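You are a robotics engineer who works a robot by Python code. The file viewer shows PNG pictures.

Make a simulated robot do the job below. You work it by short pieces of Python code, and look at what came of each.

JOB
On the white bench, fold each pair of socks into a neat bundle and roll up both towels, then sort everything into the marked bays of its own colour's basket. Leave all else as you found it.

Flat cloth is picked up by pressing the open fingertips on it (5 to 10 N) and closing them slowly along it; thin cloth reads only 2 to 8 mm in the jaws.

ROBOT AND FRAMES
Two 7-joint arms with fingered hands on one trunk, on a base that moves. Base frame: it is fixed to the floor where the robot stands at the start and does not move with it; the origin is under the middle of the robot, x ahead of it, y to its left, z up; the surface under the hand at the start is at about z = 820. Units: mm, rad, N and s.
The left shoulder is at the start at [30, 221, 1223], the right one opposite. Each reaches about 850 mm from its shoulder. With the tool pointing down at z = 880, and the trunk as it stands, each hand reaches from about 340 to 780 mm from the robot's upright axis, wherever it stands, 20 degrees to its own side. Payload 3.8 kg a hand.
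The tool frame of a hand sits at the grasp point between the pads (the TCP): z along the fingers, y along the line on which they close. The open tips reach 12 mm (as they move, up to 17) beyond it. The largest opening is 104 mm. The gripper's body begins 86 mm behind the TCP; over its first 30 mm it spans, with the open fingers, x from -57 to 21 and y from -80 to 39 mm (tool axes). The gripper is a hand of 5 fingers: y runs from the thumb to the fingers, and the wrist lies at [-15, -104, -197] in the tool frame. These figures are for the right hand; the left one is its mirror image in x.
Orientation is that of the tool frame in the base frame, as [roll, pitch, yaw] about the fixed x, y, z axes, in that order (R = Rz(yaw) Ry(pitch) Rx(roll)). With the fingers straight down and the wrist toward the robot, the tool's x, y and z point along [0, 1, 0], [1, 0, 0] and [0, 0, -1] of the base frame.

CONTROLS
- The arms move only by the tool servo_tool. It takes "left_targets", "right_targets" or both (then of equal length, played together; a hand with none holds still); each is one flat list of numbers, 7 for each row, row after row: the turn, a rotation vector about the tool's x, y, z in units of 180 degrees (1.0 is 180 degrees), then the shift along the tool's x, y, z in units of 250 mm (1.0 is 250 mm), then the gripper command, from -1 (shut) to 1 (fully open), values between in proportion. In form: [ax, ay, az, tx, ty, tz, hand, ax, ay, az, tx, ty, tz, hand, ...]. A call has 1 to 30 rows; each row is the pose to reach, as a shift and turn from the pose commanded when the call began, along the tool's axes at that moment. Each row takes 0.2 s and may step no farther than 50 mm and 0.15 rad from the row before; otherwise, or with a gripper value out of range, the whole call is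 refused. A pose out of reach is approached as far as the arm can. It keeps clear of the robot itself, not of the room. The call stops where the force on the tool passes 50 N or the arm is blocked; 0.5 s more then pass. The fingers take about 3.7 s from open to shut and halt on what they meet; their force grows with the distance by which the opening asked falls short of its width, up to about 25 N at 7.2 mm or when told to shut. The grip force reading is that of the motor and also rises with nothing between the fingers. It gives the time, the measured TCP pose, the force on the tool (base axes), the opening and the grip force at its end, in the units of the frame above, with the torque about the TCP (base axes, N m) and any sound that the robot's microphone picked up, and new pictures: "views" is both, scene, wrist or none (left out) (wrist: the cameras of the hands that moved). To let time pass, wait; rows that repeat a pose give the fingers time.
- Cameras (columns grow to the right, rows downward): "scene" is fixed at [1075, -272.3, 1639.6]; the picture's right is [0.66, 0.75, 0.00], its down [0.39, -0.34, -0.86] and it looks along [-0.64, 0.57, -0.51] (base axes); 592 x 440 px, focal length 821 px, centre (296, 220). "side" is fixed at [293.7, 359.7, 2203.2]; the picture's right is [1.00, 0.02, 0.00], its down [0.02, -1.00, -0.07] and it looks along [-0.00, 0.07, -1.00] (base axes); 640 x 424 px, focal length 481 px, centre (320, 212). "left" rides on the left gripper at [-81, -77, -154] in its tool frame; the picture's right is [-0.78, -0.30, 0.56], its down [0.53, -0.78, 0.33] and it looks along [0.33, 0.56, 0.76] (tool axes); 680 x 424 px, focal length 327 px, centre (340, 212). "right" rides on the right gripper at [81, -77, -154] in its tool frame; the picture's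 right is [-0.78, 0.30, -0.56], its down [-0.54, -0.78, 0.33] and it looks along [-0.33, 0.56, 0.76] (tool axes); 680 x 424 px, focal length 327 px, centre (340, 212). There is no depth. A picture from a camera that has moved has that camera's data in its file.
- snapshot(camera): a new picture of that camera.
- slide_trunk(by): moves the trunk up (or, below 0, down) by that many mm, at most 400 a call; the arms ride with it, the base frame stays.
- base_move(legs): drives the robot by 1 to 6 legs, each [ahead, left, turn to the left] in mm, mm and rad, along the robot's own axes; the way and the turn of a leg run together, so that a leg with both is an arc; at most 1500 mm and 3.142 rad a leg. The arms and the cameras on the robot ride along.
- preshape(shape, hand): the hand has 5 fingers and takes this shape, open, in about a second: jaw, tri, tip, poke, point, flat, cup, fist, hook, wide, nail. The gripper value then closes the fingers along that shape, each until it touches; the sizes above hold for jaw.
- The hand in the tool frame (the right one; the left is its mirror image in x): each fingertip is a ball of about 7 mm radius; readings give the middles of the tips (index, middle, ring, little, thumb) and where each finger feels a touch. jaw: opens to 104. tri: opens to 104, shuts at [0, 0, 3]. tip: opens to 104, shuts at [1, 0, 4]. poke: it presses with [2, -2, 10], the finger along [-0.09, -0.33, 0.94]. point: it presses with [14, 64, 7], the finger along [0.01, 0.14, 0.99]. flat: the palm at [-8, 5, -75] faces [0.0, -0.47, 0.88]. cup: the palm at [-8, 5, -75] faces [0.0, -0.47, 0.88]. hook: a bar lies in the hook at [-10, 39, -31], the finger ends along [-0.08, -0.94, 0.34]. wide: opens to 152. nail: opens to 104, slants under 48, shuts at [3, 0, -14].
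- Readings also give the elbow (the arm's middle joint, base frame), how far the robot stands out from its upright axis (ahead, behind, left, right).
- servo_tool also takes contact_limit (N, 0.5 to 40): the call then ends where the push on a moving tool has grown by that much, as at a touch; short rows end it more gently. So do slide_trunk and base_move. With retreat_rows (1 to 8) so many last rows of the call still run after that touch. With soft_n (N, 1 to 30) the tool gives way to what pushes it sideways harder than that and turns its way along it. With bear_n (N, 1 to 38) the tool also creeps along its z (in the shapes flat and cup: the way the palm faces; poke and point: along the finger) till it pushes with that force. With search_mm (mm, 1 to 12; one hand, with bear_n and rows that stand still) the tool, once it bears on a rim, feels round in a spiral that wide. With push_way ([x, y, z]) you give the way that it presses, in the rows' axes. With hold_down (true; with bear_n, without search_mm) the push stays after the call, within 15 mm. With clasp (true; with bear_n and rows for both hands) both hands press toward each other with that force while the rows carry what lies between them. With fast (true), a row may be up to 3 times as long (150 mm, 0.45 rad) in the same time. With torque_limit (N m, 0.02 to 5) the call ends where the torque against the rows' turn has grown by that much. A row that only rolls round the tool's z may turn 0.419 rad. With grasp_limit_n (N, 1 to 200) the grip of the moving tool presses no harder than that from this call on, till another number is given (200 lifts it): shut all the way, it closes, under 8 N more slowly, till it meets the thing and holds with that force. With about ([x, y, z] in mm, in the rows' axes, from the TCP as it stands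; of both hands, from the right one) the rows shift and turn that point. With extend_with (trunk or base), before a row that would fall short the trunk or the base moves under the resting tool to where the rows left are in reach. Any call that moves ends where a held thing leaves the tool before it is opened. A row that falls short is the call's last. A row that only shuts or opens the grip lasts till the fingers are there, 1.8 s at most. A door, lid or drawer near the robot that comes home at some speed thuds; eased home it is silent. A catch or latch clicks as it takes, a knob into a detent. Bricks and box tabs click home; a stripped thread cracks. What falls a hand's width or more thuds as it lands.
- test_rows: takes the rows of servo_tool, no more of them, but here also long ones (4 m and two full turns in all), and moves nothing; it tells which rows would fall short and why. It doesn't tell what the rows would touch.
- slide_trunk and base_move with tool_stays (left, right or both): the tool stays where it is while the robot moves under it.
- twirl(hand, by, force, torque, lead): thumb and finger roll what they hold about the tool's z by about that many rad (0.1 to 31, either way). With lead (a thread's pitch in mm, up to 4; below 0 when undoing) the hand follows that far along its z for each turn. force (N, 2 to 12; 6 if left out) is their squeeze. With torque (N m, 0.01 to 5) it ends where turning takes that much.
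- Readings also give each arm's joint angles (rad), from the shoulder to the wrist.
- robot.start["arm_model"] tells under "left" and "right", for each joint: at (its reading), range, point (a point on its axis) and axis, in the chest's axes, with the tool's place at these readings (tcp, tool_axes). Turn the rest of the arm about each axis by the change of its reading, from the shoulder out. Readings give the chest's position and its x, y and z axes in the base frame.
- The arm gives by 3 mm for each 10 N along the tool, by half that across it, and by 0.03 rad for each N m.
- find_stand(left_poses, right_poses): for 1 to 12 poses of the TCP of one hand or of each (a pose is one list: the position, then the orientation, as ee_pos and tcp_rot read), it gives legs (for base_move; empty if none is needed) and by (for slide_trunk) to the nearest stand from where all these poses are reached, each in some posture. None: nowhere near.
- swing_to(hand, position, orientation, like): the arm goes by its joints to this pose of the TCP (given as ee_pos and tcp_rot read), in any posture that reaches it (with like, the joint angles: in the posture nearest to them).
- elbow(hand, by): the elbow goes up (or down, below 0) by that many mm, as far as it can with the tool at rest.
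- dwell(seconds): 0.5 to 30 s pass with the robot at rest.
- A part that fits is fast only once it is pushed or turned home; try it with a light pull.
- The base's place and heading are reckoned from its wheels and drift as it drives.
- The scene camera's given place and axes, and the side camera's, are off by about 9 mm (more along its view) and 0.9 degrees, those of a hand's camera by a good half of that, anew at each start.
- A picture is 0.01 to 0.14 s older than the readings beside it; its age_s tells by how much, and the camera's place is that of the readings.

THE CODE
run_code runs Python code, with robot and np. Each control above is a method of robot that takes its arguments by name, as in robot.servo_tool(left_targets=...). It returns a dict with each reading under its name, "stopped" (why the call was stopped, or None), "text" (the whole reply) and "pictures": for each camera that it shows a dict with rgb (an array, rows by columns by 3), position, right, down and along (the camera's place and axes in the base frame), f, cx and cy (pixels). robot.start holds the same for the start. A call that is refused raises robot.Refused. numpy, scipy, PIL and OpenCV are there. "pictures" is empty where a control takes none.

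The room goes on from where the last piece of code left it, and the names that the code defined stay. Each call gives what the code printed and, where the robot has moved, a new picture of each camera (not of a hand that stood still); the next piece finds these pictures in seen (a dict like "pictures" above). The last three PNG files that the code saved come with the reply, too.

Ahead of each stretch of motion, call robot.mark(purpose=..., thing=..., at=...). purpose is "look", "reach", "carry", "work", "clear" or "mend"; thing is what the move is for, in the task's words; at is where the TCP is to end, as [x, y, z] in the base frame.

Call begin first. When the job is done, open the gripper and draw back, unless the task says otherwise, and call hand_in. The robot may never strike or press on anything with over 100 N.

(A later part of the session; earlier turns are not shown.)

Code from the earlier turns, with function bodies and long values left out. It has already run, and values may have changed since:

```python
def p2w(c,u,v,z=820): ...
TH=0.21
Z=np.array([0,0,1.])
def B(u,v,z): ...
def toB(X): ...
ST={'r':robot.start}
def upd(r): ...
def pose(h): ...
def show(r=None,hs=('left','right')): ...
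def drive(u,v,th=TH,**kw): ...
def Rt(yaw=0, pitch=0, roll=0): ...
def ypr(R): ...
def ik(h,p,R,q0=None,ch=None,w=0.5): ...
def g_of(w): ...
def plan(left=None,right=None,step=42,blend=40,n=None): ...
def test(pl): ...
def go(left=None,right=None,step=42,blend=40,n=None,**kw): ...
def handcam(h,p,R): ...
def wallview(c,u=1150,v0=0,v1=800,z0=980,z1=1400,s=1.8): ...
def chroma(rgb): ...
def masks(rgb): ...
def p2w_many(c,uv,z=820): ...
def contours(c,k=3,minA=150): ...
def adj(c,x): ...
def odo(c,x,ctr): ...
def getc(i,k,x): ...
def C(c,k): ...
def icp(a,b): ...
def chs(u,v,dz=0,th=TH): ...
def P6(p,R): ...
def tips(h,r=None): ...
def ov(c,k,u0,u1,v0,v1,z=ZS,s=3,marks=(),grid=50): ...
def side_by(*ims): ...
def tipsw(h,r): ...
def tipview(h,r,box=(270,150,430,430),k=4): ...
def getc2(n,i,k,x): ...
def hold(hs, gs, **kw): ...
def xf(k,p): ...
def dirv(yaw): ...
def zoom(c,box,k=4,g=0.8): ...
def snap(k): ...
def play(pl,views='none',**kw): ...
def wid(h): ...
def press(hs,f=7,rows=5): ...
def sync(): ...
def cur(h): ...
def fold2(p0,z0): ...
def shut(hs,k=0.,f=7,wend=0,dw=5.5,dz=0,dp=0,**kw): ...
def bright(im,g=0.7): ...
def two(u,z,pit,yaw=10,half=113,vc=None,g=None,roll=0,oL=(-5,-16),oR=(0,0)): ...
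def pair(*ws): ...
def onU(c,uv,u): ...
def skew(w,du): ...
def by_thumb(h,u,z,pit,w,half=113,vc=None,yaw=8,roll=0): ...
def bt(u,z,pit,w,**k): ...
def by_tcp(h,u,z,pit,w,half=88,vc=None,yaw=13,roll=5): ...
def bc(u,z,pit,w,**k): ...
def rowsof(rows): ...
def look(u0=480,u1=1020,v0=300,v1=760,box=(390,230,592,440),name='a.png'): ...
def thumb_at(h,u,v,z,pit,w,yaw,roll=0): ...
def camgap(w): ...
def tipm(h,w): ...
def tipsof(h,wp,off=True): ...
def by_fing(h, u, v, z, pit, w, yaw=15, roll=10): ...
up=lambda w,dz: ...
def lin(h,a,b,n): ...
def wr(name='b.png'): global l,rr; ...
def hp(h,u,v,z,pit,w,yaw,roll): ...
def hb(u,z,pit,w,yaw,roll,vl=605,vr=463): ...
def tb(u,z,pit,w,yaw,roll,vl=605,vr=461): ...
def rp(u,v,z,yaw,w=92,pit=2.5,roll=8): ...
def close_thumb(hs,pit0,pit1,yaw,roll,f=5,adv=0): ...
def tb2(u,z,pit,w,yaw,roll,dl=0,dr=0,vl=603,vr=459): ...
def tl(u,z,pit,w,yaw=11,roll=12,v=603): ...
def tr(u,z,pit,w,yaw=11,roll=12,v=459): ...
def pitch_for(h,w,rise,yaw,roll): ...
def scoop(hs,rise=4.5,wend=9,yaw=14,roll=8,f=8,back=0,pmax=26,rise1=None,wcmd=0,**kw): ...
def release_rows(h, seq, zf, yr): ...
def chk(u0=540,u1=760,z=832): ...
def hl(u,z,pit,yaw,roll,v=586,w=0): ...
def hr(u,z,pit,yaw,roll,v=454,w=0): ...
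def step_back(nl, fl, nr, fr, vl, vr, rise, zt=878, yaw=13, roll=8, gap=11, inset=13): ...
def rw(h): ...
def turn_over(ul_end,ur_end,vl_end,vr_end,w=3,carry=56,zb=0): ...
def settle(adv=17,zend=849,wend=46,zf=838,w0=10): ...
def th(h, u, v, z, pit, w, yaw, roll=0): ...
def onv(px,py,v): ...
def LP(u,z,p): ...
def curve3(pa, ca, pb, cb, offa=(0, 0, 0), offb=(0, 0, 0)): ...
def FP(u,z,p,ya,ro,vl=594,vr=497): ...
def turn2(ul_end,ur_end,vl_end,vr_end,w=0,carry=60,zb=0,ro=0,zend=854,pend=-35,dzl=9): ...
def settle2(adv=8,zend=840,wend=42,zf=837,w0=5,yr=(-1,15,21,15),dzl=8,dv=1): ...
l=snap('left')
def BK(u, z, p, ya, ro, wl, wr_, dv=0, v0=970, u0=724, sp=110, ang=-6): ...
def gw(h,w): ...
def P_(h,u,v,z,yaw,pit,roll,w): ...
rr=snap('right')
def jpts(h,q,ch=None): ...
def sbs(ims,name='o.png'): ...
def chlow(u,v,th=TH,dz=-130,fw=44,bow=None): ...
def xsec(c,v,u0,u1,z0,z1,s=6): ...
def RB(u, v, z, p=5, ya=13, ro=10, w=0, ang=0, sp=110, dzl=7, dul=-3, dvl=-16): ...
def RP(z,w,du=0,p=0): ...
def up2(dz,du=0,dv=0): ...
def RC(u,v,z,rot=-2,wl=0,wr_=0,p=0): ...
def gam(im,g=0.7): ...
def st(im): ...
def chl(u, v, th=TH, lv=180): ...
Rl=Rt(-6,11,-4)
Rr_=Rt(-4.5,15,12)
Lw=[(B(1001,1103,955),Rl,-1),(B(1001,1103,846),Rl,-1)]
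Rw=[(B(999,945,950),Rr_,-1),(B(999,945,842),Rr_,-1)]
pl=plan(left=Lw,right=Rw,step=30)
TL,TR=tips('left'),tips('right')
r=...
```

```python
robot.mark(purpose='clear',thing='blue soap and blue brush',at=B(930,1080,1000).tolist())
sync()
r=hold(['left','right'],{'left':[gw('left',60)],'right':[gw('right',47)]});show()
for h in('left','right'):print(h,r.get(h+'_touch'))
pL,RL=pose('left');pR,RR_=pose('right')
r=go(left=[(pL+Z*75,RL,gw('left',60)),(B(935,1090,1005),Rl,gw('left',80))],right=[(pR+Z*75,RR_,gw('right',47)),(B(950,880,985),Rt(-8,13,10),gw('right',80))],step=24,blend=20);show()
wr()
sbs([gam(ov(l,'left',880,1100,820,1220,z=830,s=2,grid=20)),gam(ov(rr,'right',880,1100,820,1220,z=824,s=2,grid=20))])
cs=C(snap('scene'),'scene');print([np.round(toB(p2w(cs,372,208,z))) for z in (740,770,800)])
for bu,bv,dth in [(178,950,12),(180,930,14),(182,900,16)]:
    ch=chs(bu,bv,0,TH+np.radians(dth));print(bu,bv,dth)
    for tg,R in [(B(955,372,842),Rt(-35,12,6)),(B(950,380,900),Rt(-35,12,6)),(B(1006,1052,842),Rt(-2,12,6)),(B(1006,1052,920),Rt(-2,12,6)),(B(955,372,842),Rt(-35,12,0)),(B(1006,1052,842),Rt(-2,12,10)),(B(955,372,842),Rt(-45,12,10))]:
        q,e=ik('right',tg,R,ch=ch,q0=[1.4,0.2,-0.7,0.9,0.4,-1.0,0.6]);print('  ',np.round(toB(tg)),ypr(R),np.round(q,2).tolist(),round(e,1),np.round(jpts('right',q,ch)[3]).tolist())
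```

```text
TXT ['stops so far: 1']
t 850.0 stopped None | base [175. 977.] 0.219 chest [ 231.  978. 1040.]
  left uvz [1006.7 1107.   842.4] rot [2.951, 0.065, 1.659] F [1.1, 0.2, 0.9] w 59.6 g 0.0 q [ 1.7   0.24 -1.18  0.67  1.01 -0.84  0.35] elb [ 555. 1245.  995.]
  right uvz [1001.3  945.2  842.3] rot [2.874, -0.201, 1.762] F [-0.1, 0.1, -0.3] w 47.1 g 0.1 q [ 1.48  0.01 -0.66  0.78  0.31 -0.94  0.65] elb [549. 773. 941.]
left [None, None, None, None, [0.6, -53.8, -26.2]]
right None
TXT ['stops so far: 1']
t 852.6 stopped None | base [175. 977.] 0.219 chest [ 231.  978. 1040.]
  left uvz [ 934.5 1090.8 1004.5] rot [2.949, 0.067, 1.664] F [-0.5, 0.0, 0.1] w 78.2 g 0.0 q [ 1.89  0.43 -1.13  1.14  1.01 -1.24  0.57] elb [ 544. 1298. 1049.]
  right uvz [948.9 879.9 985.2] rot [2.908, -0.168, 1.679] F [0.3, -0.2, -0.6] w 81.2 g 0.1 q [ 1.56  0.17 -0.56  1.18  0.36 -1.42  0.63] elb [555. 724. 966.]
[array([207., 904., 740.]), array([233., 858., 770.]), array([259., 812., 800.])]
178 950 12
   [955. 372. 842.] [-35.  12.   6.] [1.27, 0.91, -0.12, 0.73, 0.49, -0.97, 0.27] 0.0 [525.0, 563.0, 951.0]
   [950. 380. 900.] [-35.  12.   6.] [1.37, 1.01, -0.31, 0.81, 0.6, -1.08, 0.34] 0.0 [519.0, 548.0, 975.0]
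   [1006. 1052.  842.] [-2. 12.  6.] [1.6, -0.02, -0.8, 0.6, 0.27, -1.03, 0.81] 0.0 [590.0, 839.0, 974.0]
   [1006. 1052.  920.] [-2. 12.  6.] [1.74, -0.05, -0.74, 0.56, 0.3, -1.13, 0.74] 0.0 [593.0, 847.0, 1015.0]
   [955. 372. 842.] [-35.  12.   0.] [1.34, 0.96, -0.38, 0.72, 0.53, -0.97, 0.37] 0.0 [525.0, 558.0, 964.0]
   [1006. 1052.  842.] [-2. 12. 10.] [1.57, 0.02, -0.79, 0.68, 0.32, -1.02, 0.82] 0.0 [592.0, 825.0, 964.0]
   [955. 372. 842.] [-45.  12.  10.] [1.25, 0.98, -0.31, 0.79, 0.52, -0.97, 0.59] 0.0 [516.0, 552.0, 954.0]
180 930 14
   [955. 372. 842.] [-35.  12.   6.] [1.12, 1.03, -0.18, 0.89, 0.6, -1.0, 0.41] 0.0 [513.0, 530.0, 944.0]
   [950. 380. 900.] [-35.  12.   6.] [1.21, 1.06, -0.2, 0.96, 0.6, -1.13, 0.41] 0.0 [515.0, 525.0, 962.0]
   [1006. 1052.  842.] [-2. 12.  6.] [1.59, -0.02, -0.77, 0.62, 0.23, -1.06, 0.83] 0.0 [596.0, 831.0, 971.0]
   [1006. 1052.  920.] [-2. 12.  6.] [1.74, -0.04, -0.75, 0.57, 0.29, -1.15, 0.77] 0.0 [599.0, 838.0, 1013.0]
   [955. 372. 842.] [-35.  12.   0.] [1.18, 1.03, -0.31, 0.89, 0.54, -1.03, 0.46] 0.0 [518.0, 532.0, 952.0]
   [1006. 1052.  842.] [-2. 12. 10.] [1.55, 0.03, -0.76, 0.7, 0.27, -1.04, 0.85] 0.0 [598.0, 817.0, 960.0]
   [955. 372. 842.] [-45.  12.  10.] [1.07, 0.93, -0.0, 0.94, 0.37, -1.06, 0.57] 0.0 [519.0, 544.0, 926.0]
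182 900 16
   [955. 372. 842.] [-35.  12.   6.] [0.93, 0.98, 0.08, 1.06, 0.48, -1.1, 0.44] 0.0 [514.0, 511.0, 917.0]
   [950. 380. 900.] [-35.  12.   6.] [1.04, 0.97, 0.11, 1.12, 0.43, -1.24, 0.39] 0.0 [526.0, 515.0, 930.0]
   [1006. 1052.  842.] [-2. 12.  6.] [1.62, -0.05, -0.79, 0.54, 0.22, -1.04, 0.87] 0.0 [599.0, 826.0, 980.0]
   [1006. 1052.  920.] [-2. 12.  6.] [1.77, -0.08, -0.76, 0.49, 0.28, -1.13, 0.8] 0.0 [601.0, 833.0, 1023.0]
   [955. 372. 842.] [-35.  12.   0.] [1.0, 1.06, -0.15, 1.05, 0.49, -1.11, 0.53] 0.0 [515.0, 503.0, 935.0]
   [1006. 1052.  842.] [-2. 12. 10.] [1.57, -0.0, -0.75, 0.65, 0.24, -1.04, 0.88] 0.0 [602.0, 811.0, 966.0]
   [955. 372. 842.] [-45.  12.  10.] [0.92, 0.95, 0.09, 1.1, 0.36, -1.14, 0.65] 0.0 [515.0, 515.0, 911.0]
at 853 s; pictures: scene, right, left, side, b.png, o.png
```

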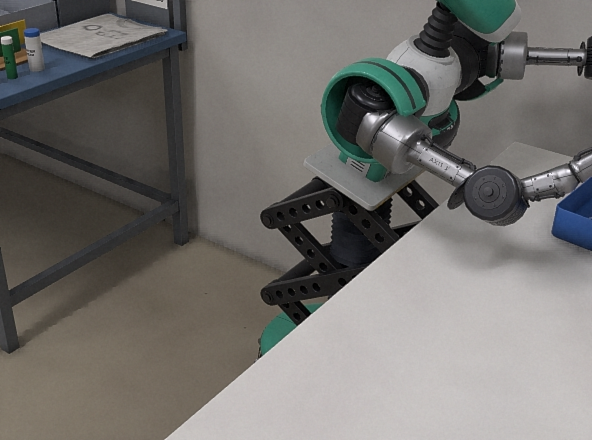

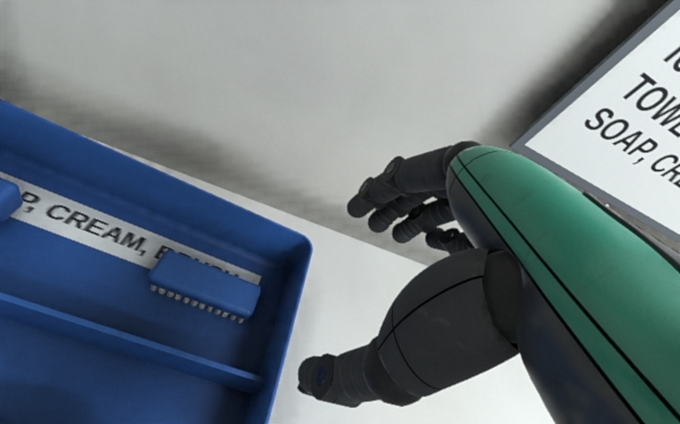

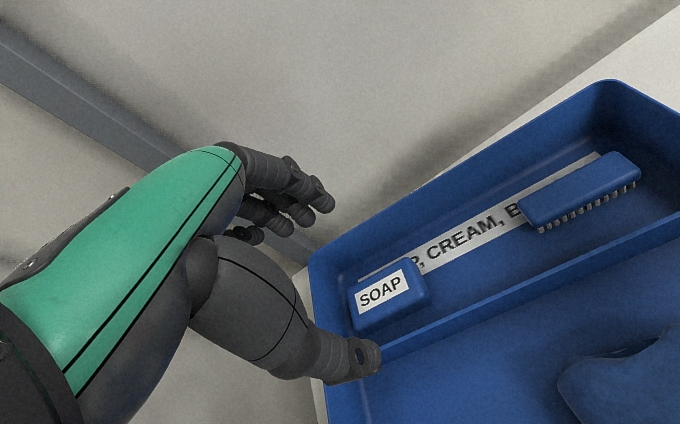

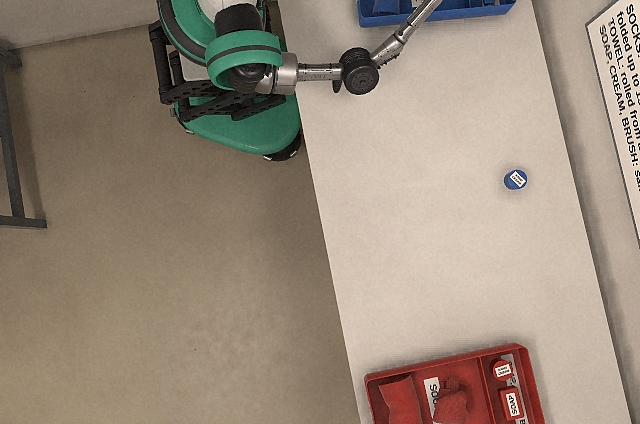

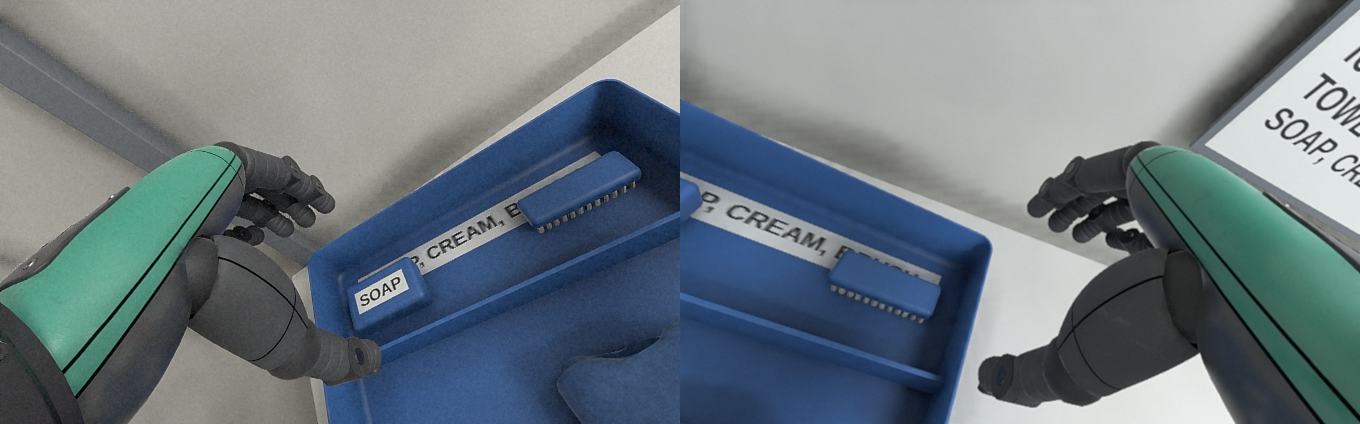

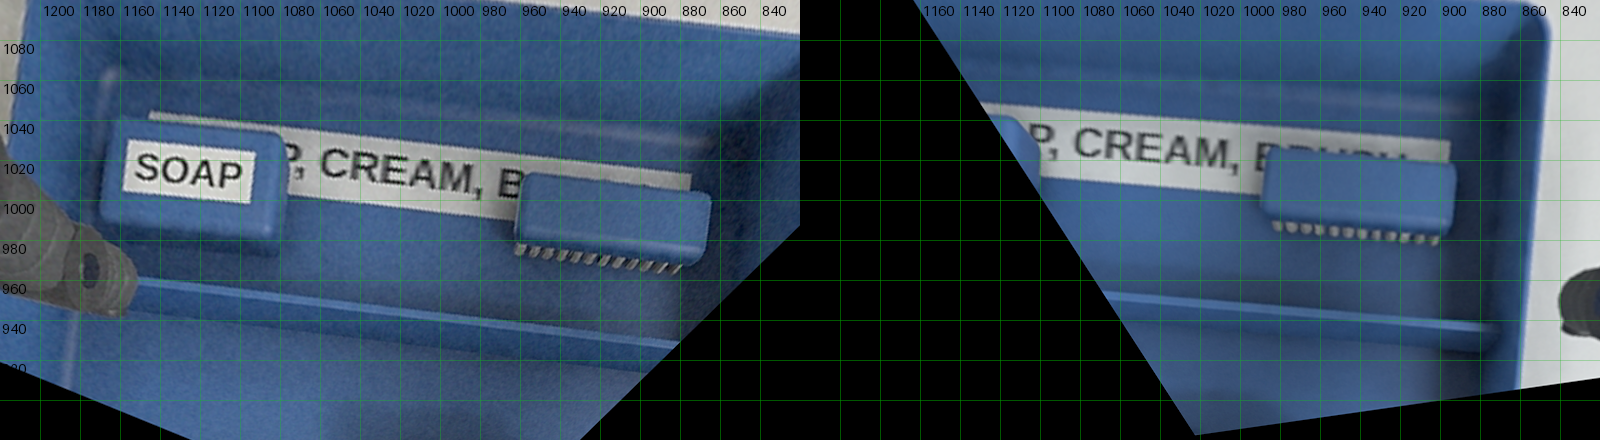

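```python
robot.mark(purpose='reach',thing='blue cream',at=B(955,372,842).tolist())
r=drive(178,932,TH+np.radians(14),tool_stays='right');sync();show()
Rc=Rt(-35,11,7)
pl=plan(right=[(B(930,600,975),Rt(-22,12,8),gw('right',84)),(B(948,378,905),Rc,gw('right',84))],step=42)
q=None
for p,R,g in pl['right']:
    q,e=ik('right',p,R,q0=q);print(np.round(jpts('right',q)[3]),round(q[3],2),round(e,1),end=' | ')
t=test(pl)
if 'every row' in t['text'] and not ST['r']['stopped']:
    r=play(pl);show(hs=['right'])
    wr();T=tips('right');print(np.round(T))
    sbs([ov(rr,'right',880,1030,290,450,z=853,s=4,grid=20,marks=[t[:2] for t in T]),ov(rr,'right',880,1030,290,450,z=819,s=4,grid=20)])
```

```text
t 855.3 stopped None | base [176. 932.] 0.45 chest [ 231.  945. 1040.]
  left uvz [ 889.8 1218.6 1004.5] rot [2.951, 0.067, 1.9] F [-0.5, -0.1, 0.1] w 78.2 g 0.1 q [ 1.89  0.43 -1.13  1.13  1.01 -1.23  0.56] elb [ 460. 1329. 1050.]
  right uvz [949.1 879.5 985.3] rot [2.913, -0.167, 1.679] F [0.2, -0.1, -0.3] w 81.2 g 0.0 q [ 1.43  0.42 -0.47  1.44  0.35 -1.57  0.72] elb [597. 696. 941.]
[594. 684. 937.] 1.47 0.0 | [587. 662. 932.] 1.51 0.0 | [579. 641. 929.] 1.54 0.0 | [570. 621. 927.] 1.56 0.0 | [560. 603. 927.] 1.57 0.0 | [550. 586. 927.] 1.56 0.0 | [540. 572. 929.] 1.53 0.0 | [531. 560. 930.] 1.49 0.0 | [524. 551. 931.] 1.43 0.0 | [518. 544. 934.] 1.35 0.0 | [516. 540. 938.] 1.25 0.0 | [517. 538. 944.] 1.13 0.0 | [522. 539. 953.] 0.99 0.0 | [525. 541. 959.] 0.9 0.0 | TEST 14 rows: every row is in reach
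right fingertips at the last pose, as now bent (base frame): [[894.0, 555.0, 911.0], [888.0, 539.0, 909.0], [882.0, 523.0, 911.0], [873.0, 510.0, 923.0], [806.0, 585.0, 893.0]]
TXT ['stops so far: 1']
t 858.6 stopped None | base [176. 932.] 0.45 chest [ 231.  945. 1040.]
  right uvz [947.7 378.1 904.6] rot [2.952, -0.122, 1.198] F [0.1, 0.2, -0.2] w 84.6 g 0.0 q [ 1.25  0.97 -0.05  0.9   0.49 -1.18  0.3 ] elb [525. 541. 959.]
[[993. 356. 911.]
 [983. 342. 909.]
 [972. 327. 911.]
 [961. 315. 924.]
 [907. 406. 892.]]
at 859 s; pictures: scene, right, left, side, b.png, o.png
```

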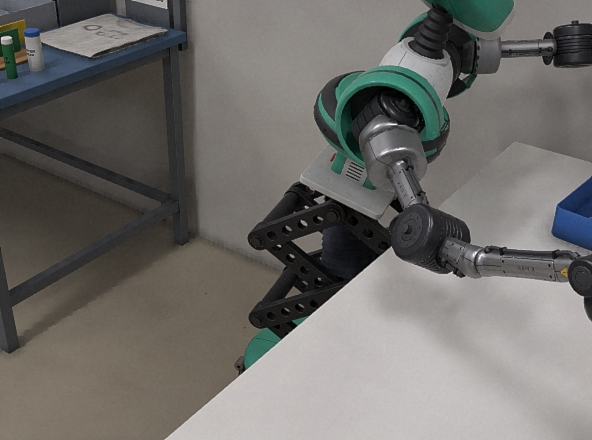

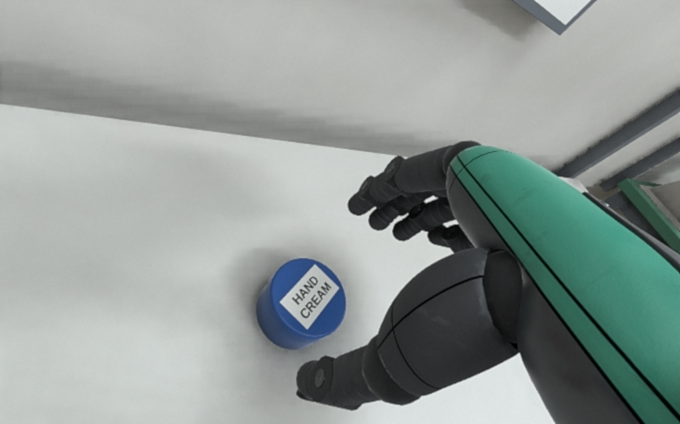

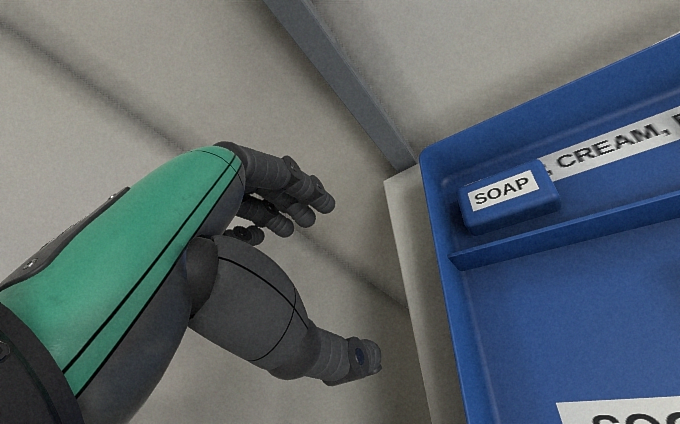

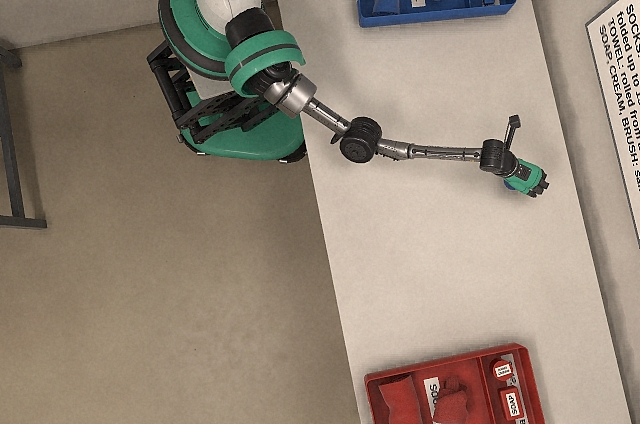

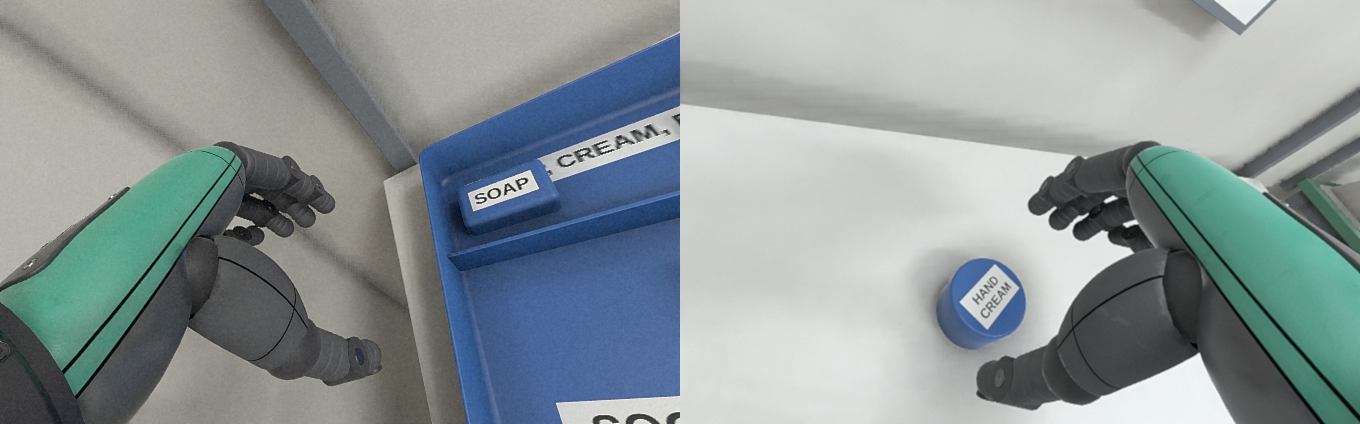

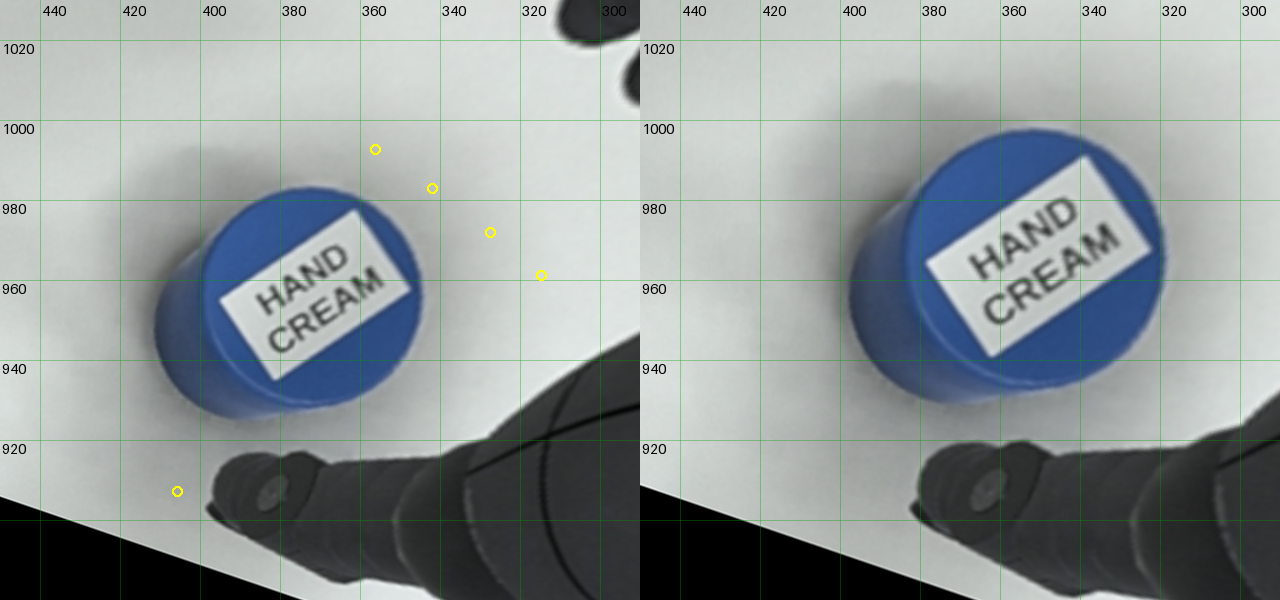

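```python
r=go(right=[(B(956.5,373.5,878),Rc,gw('right',82))],step=16)
r=go(right=[(B(956.5,373.5,843),Rc,gw('right',82))],step=9,contact_limit=2.5);show(hs=['right']);print(r.get('right_touch'),np.round(tips('right')))
if pose('right')[0][2]<847:
    sync()
    r=hold(['right'],[gw('right',66),gw('right',57),-1],grasp_limit_n=10);show(hs=['right']);print(r.get('right_touch'),np.round(tips('right')))
wr()
```

```text
TXT ['stops so far: 1']
TXT ['stops so far: 1']
t 861.7 stopped None | base [176. 932.] 0.45 chest [ 231.  945. 1040.]
  right uvz [957.  373.4 843.2] rot [2.952, -0.12, 1.189] F [0.2, -0.1, -0.2] w 84.6 g 0.0 q [ 1.17  0.93 -0.03  0.82  0.48 -1.03  0.3 ] elb [526. 549. 942.]
None [[1000.  351.  849.]
 [ 990.  337.  847.]
 [ 981.  322.  849.]
 [ 970.  310.  862.]
 [ 918.  402.  831.]]
TXT ['stops so far: 1']
t 864.6 stopped None | base [176. 932.] 0.45 chest [ 231.  945. 1040.]
  right uvz [957.  373.4 843. ] rot [2.952, -0.12, 1.189] F [0.3, -0.1, -0.2] w 47.8 g 10.0 q [ 1.17  0.93 -0.03  0.82  0.48 -1.03  0.3 ] elb [526. 549. 942.]
[[4.8, 27.0, 2.9], [-10.3, 25.6, 3.9], None, None, [-0.8, -26.7, 3.3]] [[986. 361. 846.]
 [976. 346. 844.]
 [963. 335. 844.]
 [953. 322. 855.]
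 [932. 391. 834.]]
at 865 s; pictures: scene, right, side, b.png
```

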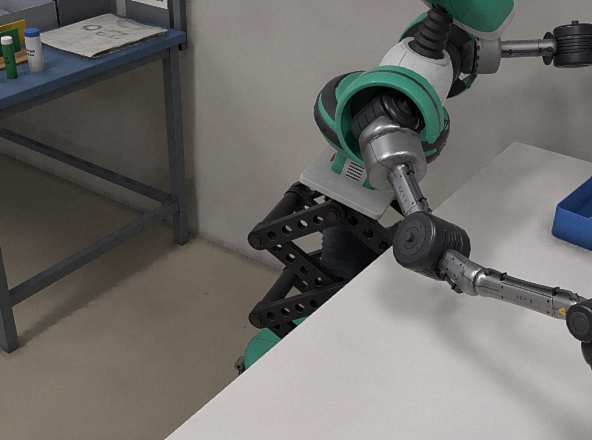

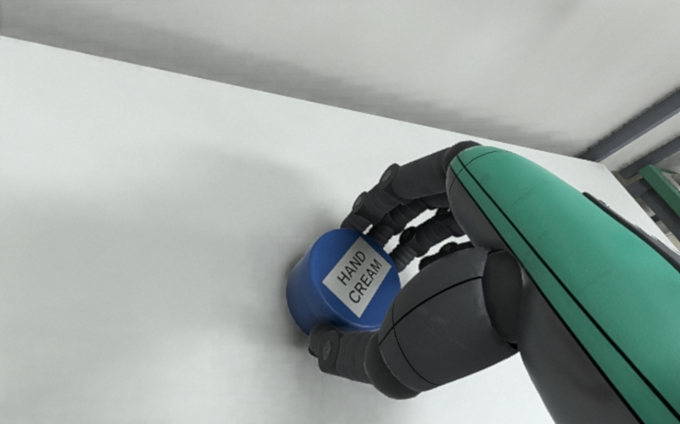

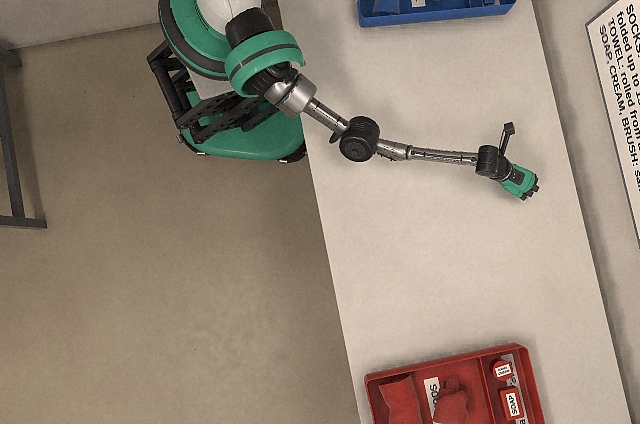

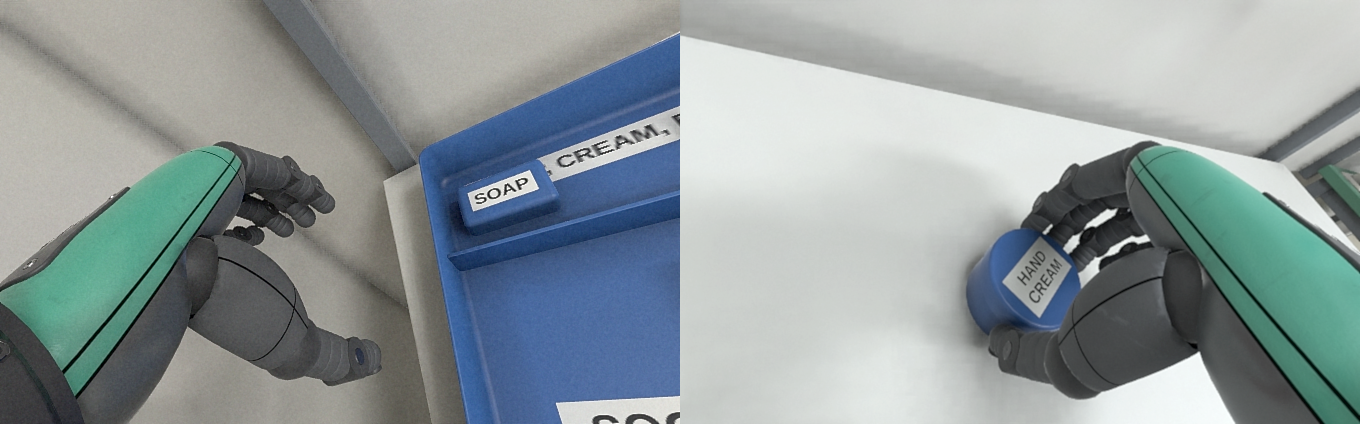

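```python
robot.mark(purpose='carry',thing='blue cream',at=B(1004,1050,845).tolist())
sync()
Rd=Rt(-4,11,7)
pl=plan(right=[(B(955,378,900),Rc,-1),(B(975,600,965),Rt(-24,11,7),-1),(B(1000,950,962),Rt(-7,11,7),-1),(B(1003,1050,950),Rd,-1),(B(1003,1050,915),Rd,-1)],step=40,blend=25)
q=None
for p,R,g in pl['right']:
    q,e=ik('right',p,R,q0=q);print(np.round(jpts('right',q)[3]),round(q[3],2),round(e,1),end=' | ')
print([camgap((pose('left'),b)).tolist() for b in pl['right'][-5:]])
t=test(pl)
if 'every row' in t['text']:
    r=play(pl);show()
    wr();TR=tips('right');print(np.round(TR))
    gam(ov(rr,'right',880,1100,880,1220,z=824,s=3,grid=20,marks=[t[:2] for t in TR])).save('o.png')
```

```text
[528. 547. 948.] 0.84 0.0 | [531. 547. 956.] 0.88 0.0 | [532. 550. 951.] 0.99 0.0 | [534. 555. 946.] 1.08 0.0 | [540. 563. 943.] 1.16 0.0 | [547. 573. 942.] 1.21 0.0 | [556. 585. 943.] 1.25 0.0 | [564. 598. 944.] 1.27 0.0 | [571. 613. 942.] 1.3 0.0 | [578. 628. 941.] 1.31 0.0 | [585. 645. 941.] 1.31 0.0 | [591. 664. 943.] 1.29 0.0 | [597. 684. 946.] 1.26 0.0 | [602. 705. 952.] 1.21 0.0 | [606. 727. 959.] 1.15 0.0 | [608. 751. 968.] 1.06 0.0 | [608. 776. 981.] 0.95 0.0 | [605. 802. 995.] 0.83 0.0 | [ 599.  832. 1015.] 0.64 0.0 | [ 593.  849. 1020.] 0.53 0.0 | [ 593.  846. 1008.] 0.56 0.0 | [[-107.0, 109.0, 40.0], [-107.0, 72.0, 44.0], [-107.0, 36.0, 49.0], [-107.0, 16.0, 69.0], [-107.0, 16.0, 86.0]]
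TEST 21 rows: every row is in reach
right fingertips at the last pose, as now bent (base frame): [[789.0, 1246.0, 917.0], [792.0, 1230.0, 915.0], [789.0, 1212.0, 916.0], [791.0, 1196.0, 927.0], [729.0, 1231.0, 906.0]]
TXT ['stops so far: 1']
t 870.0 stopped None | base [176. 932.] 0.45 chest [ 231.  945. 1040.]
  left uvz [ 889.9 1218.4 1004.5] rot [2.951, 0.067, 1.898] F [-0.5, 0.0, 0.1] w 78.2 g 0.0 q [ 1.89  0.43 -1.13  1.13  1.01 -1.23  0.56] elb [ 460. 1329. 1050.]
  right uvz [1000.3 1049.3  914.4] rot [2.945, -0.122, 1.744] F [-0.1, 0.0, -1.0] w 46.7 g 10.3 q [ 1.71 -0.01 -0.76  0.63  0.3  -1.18  0.81] elb [ 599.  831. 1006.]
[[1031. 1054.  918.]
 [1031. 1036.  915.]
 [1024. 1020.  915.]
 [1023. 1004.  926.]
 [ 968. 1051.  905.]]
at 870 s; pictures: scene, right, side, b.png, o.png
```

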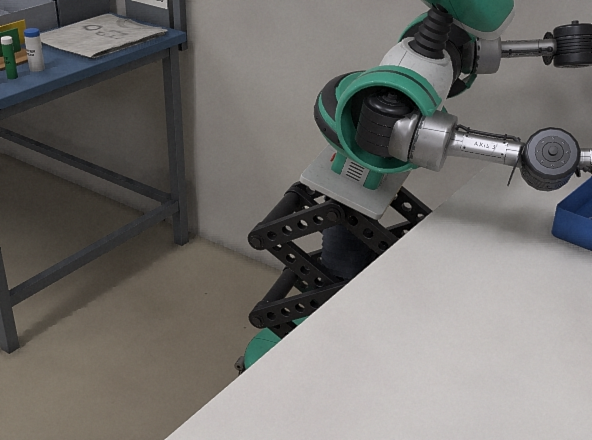

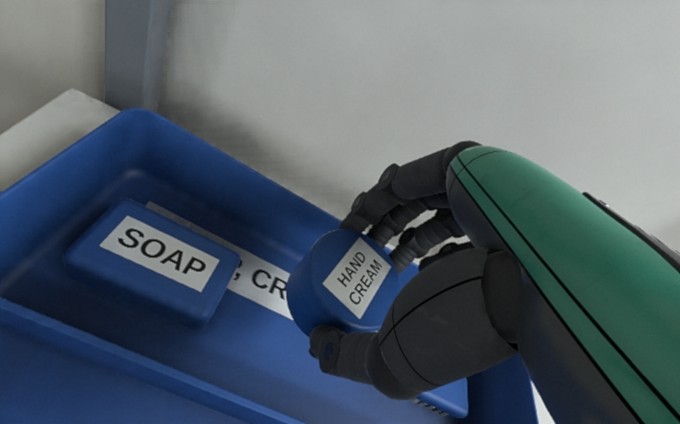

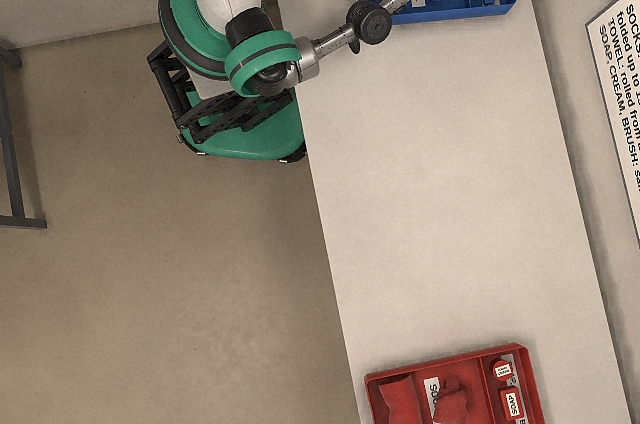

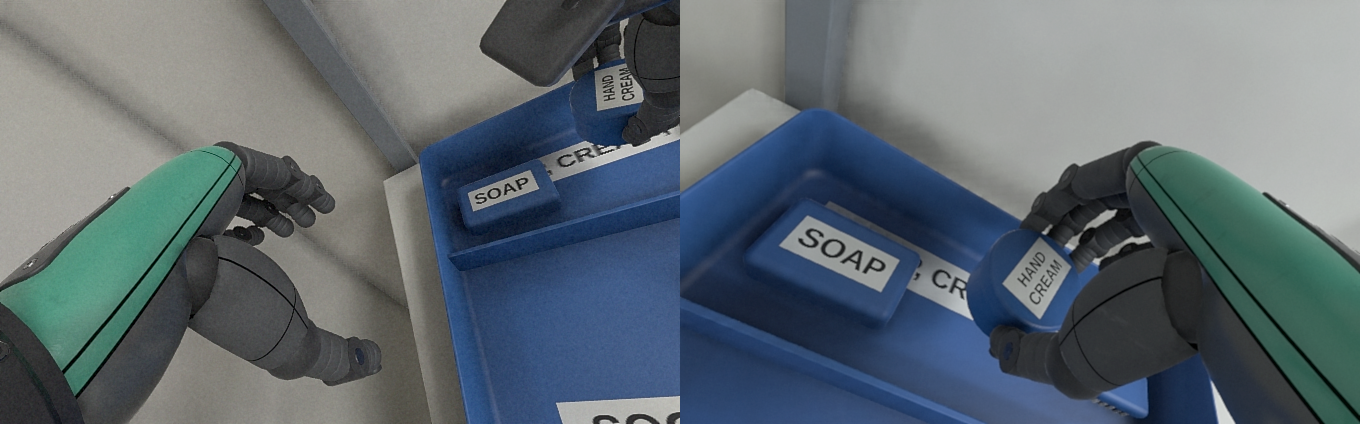

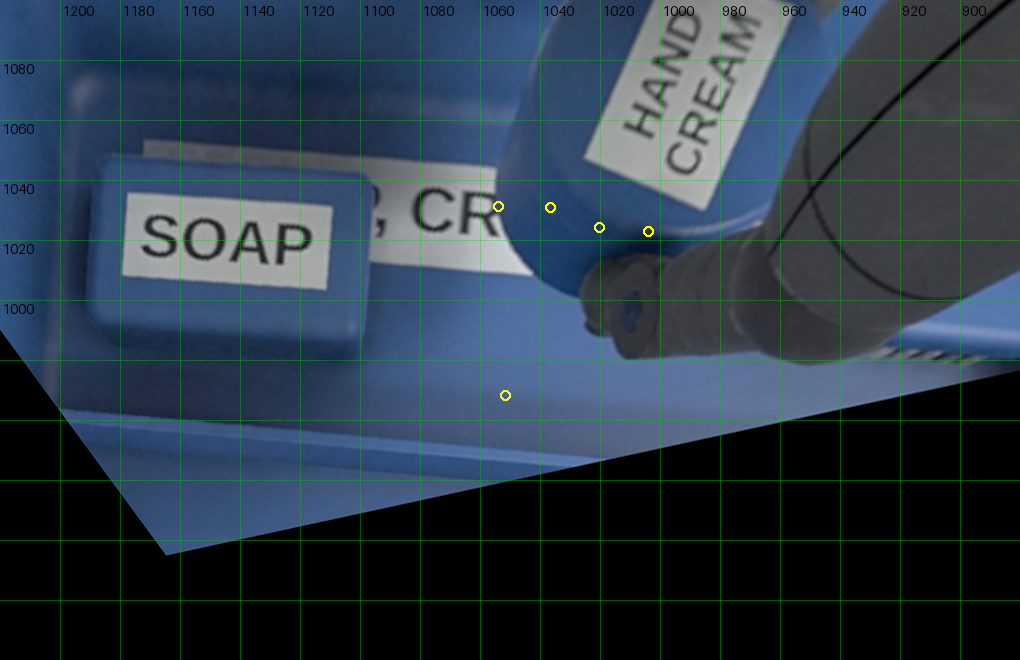

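```python
t=test(plan(right=[(B(1006,1052,885),Rd,-1),(B(1006,1052,838),Rd,-1)]))
if 'every row' in t['text']:
    r=go(right=[(B(1006,1052,885),Rd,-1)],step=15)
    r=go(right=[(B(1006,1052,856),Rd,-1)],step=10,contact_limit=3);show(hs=['right'])
    if not r['stopped']:
        r=go(right=[(B(1006,1052,838),Rd,-1)],step=4,contact_limit=2.2);show(hs=['right'])
    print(r.get('right_touch'),r['right_wrist_torque'])
wr()
```

```text
TEST 3 rows: every row is in reach
right fingertips at the last pose, as now bent (base frame): [[794.0, 1250.0, 841.0], [797.0, 1233.0, 839.0], [793.0, 1215.0, 840.0], [795.0, 1199.0, 850.0], [733.0, 1235.0, 829.0]]
TXT ['stops so far: 1']
TXT ['stops so far: 1']
t 872.9 stopped None | base [176. 932.] 0.45 chest [ 232.  945. 1040.]
  right uvz [1005.6 1051.8  856. ] rot [2.95, -0.118, 1.739] F [0.1, -0.4, -1.0] w 46.7 g 10.4 q [ 1.66 -0.02 -0.85  0.56  0.33 -1.06  0.86] elb [596. 835. 989.]
STOP stopped in row 5 (right hand): the force on the tool changed by as much as was asked; the commanded pose now lies on the row's line, as far along as the tool got
TXT ['stops so far: 1', "stopped in row 5 (right hand): the force on the tool changed by as much as was asked; the commanded pose now lies on the row's line, as far along as the tool got"]
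t 874.5 stopped stopped in row 5 (right hand): the force on the tool changed by as much as was asked; the commanded pose now lies on the row's line, as far along as the tool got | base [176. 932.] 0.45 chest [ 231.  945. 1039.]
  right uvz [1005.9 1051.4  847.3] rot [2.945, -0.123, 1.731] F [0.4, 0.0, -1.0] w 46.7 g 9.5 q [ 1.64 -0.01 -0.86  0.58  0.31 -1.06  0.89] elb [596. 833. 983.]
[[4.6, 25.1, 3.0], [-10.4, 26.4, 3.8], None, None, [-1.4, -27.8, 3.2]] [0.04, -0.04, 0.0]
at 874 s; pictures: scene, right, side, b.png
```

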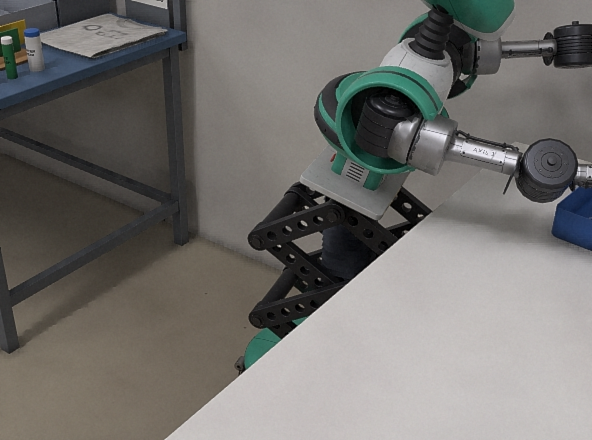

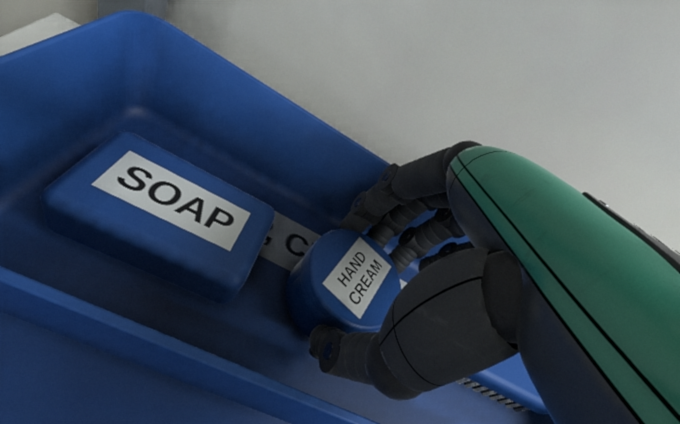

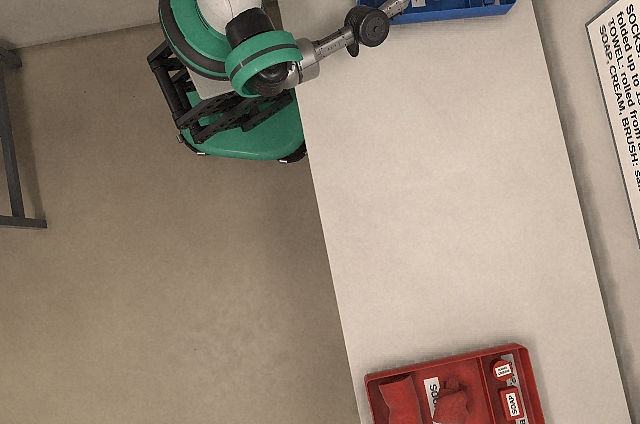

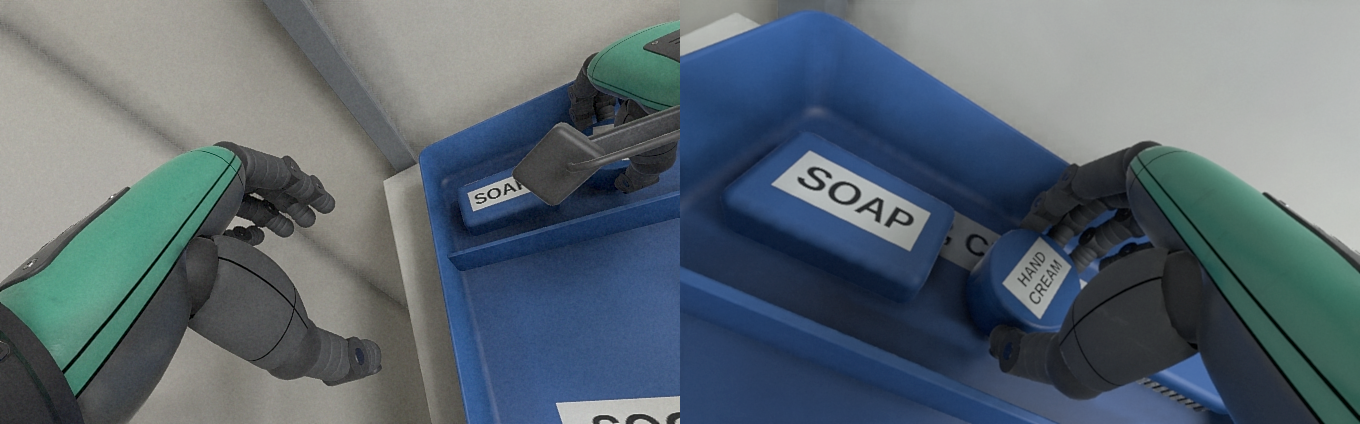

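```python
robot.mark(purpose='clear',thing='blue cream',at=B(880,900,1010).tolist())
sync();pR,RR_=pose('right')
r=play({'right':[(pR-Z*1.0,RR_,-1),(pR-Z*1.0,RR_,gw('right',63))]});show(hs=['right']);print(r.get('right_touch'))
pR,RR_=pose('right')
r=go(right=[(pR+Z*75,RR_,gw('right',63)),(B(960,990,985),Rt(-4,10,5),gw('right',75)),(B(900,920,1015),Rt(-4,5,0),gw('right',90))],step=26,blend=20);show()
wr()
```

```text
TXT ['stops so far: 1']
t 875.9 stopped None | base [176. 932.] 0.45 chest [ 231.  945. 1040.]
  right uvz [1006.2 1052.   846.5] rot [2.943, -0.123, 1.732] F [-0.2, -0.2, 0.0] w 63.7 g 0.2 q [ 1.64 -0.02 -0.86  0.57  0.31 -1.05  0.89] elb [595. 834. 983.]
None
TXT ['stops so far: 1']
t 878.7 stopped None | base [176. 932.] 0.45 chest [ 231.  945. 1040.]
  left uvz [ 889.8 1218.3 1004.6] rot [2.951, 0.067, 1.898] F [-0.4, 0.0, 0.3] w 78.2 g 0.0 q [ 1.89  0.43 -1.13  1.13  1.01 -1.24  0.56] elb [ 461. 1329. 1049.]
  right uvz [ 900.1  920.1 1015.3] rot [3.052, 0.0, 1.716] F [0.1, -0.2, -0.4] w 90.9 g 0.1 q [ 1.67  0.39 -0.7   1.37  0.51 -1.8   0.74] elb [611. 715. 998.]
at 879 s; pictures: scene, right, side, b.png
```

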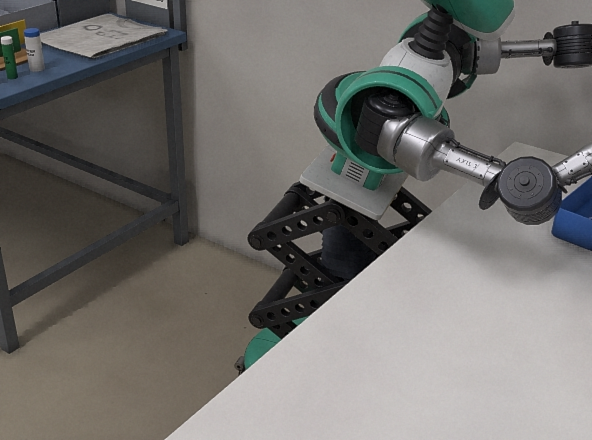

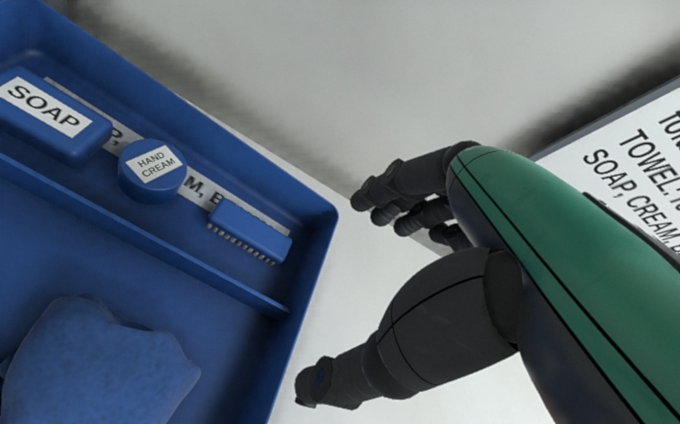

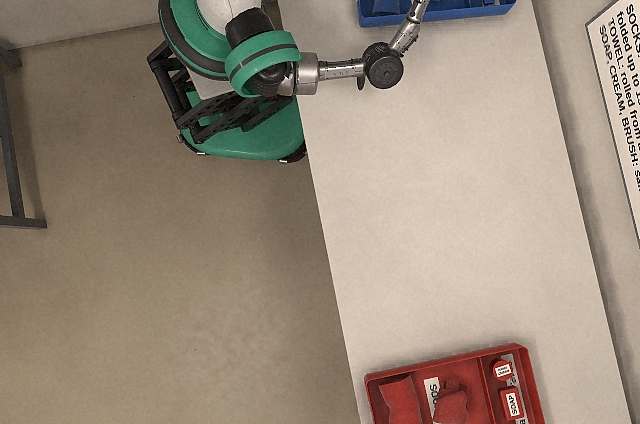

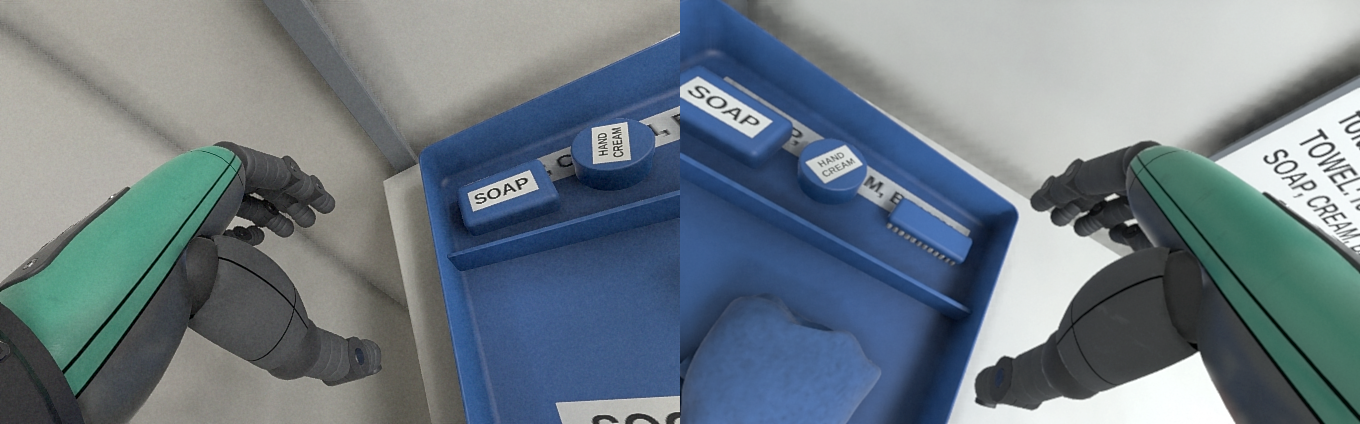

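```python
robot.mark(purpose='clear',thing='blue basket',at=B(720,780,1190).tolist())
r=upd(robot.slide_trunk(by=185));sync();show()
r=drive(20,960,TH);sync();show()
wr()
sbs([gam(ov(l,'left',560,1100,820,1260,z=845,s=1.7,grid=50)),gam(ov(rr,'right',560,1100,820,1260,z=840,s=1.7,grid=50))])
```

```text
t 881.5 stopped None | base [176. 932.] 0.45 chest [ 169.  930. 1235.]
  left uvz [ 890.3 1218.7 1187.7] rot [2.951, 0.064, 1.9] F [-0.5, -0.2, 0.2] w 78.2 g 0.1 q [ 1.6   0.07 -0.64  0.58  0.62 -1.16  0.21] elb [ 438. 1226. 1247.]
  right uvz [ 901.5  921.5 1198.3] rot [3.054, 0.0, 1.714] F [-0.2, 0.3, -0.4] w 91.1 g 0.1 q [ 1.44  0.14 -0.48  0.99  0.2  -1.63  0.53] elb [ 548.  767. 1203.]
t 883.4 stopped None | base [ 26. 963.] 0.215 chest [  10.  961. 1235.]
  left uvz [ 779.2 1073.8 1190.8] rot [2.949, 0.067, 1.664] F [-0.9, 0.0, 0.4] w 78.2 g 0.0 q [ 1.61  0.06 -0.64  0.56  0.62 -1.16  0.2 ] elb [ 344. 1185. 1249.]
  right uvz [ 720.2  782.2 1201.2] rot [3.051, -0.002, 1.479] F [0.3, -0.3, -0.2] w 91.1 g 0.0 q [ 1.44  0.14 -0.48  1.    0.2  -1.63  0.53] elb [ 343.  714. 1203.]
at 883 s; pictures: scene, right, left, side, b.png, o.png
```

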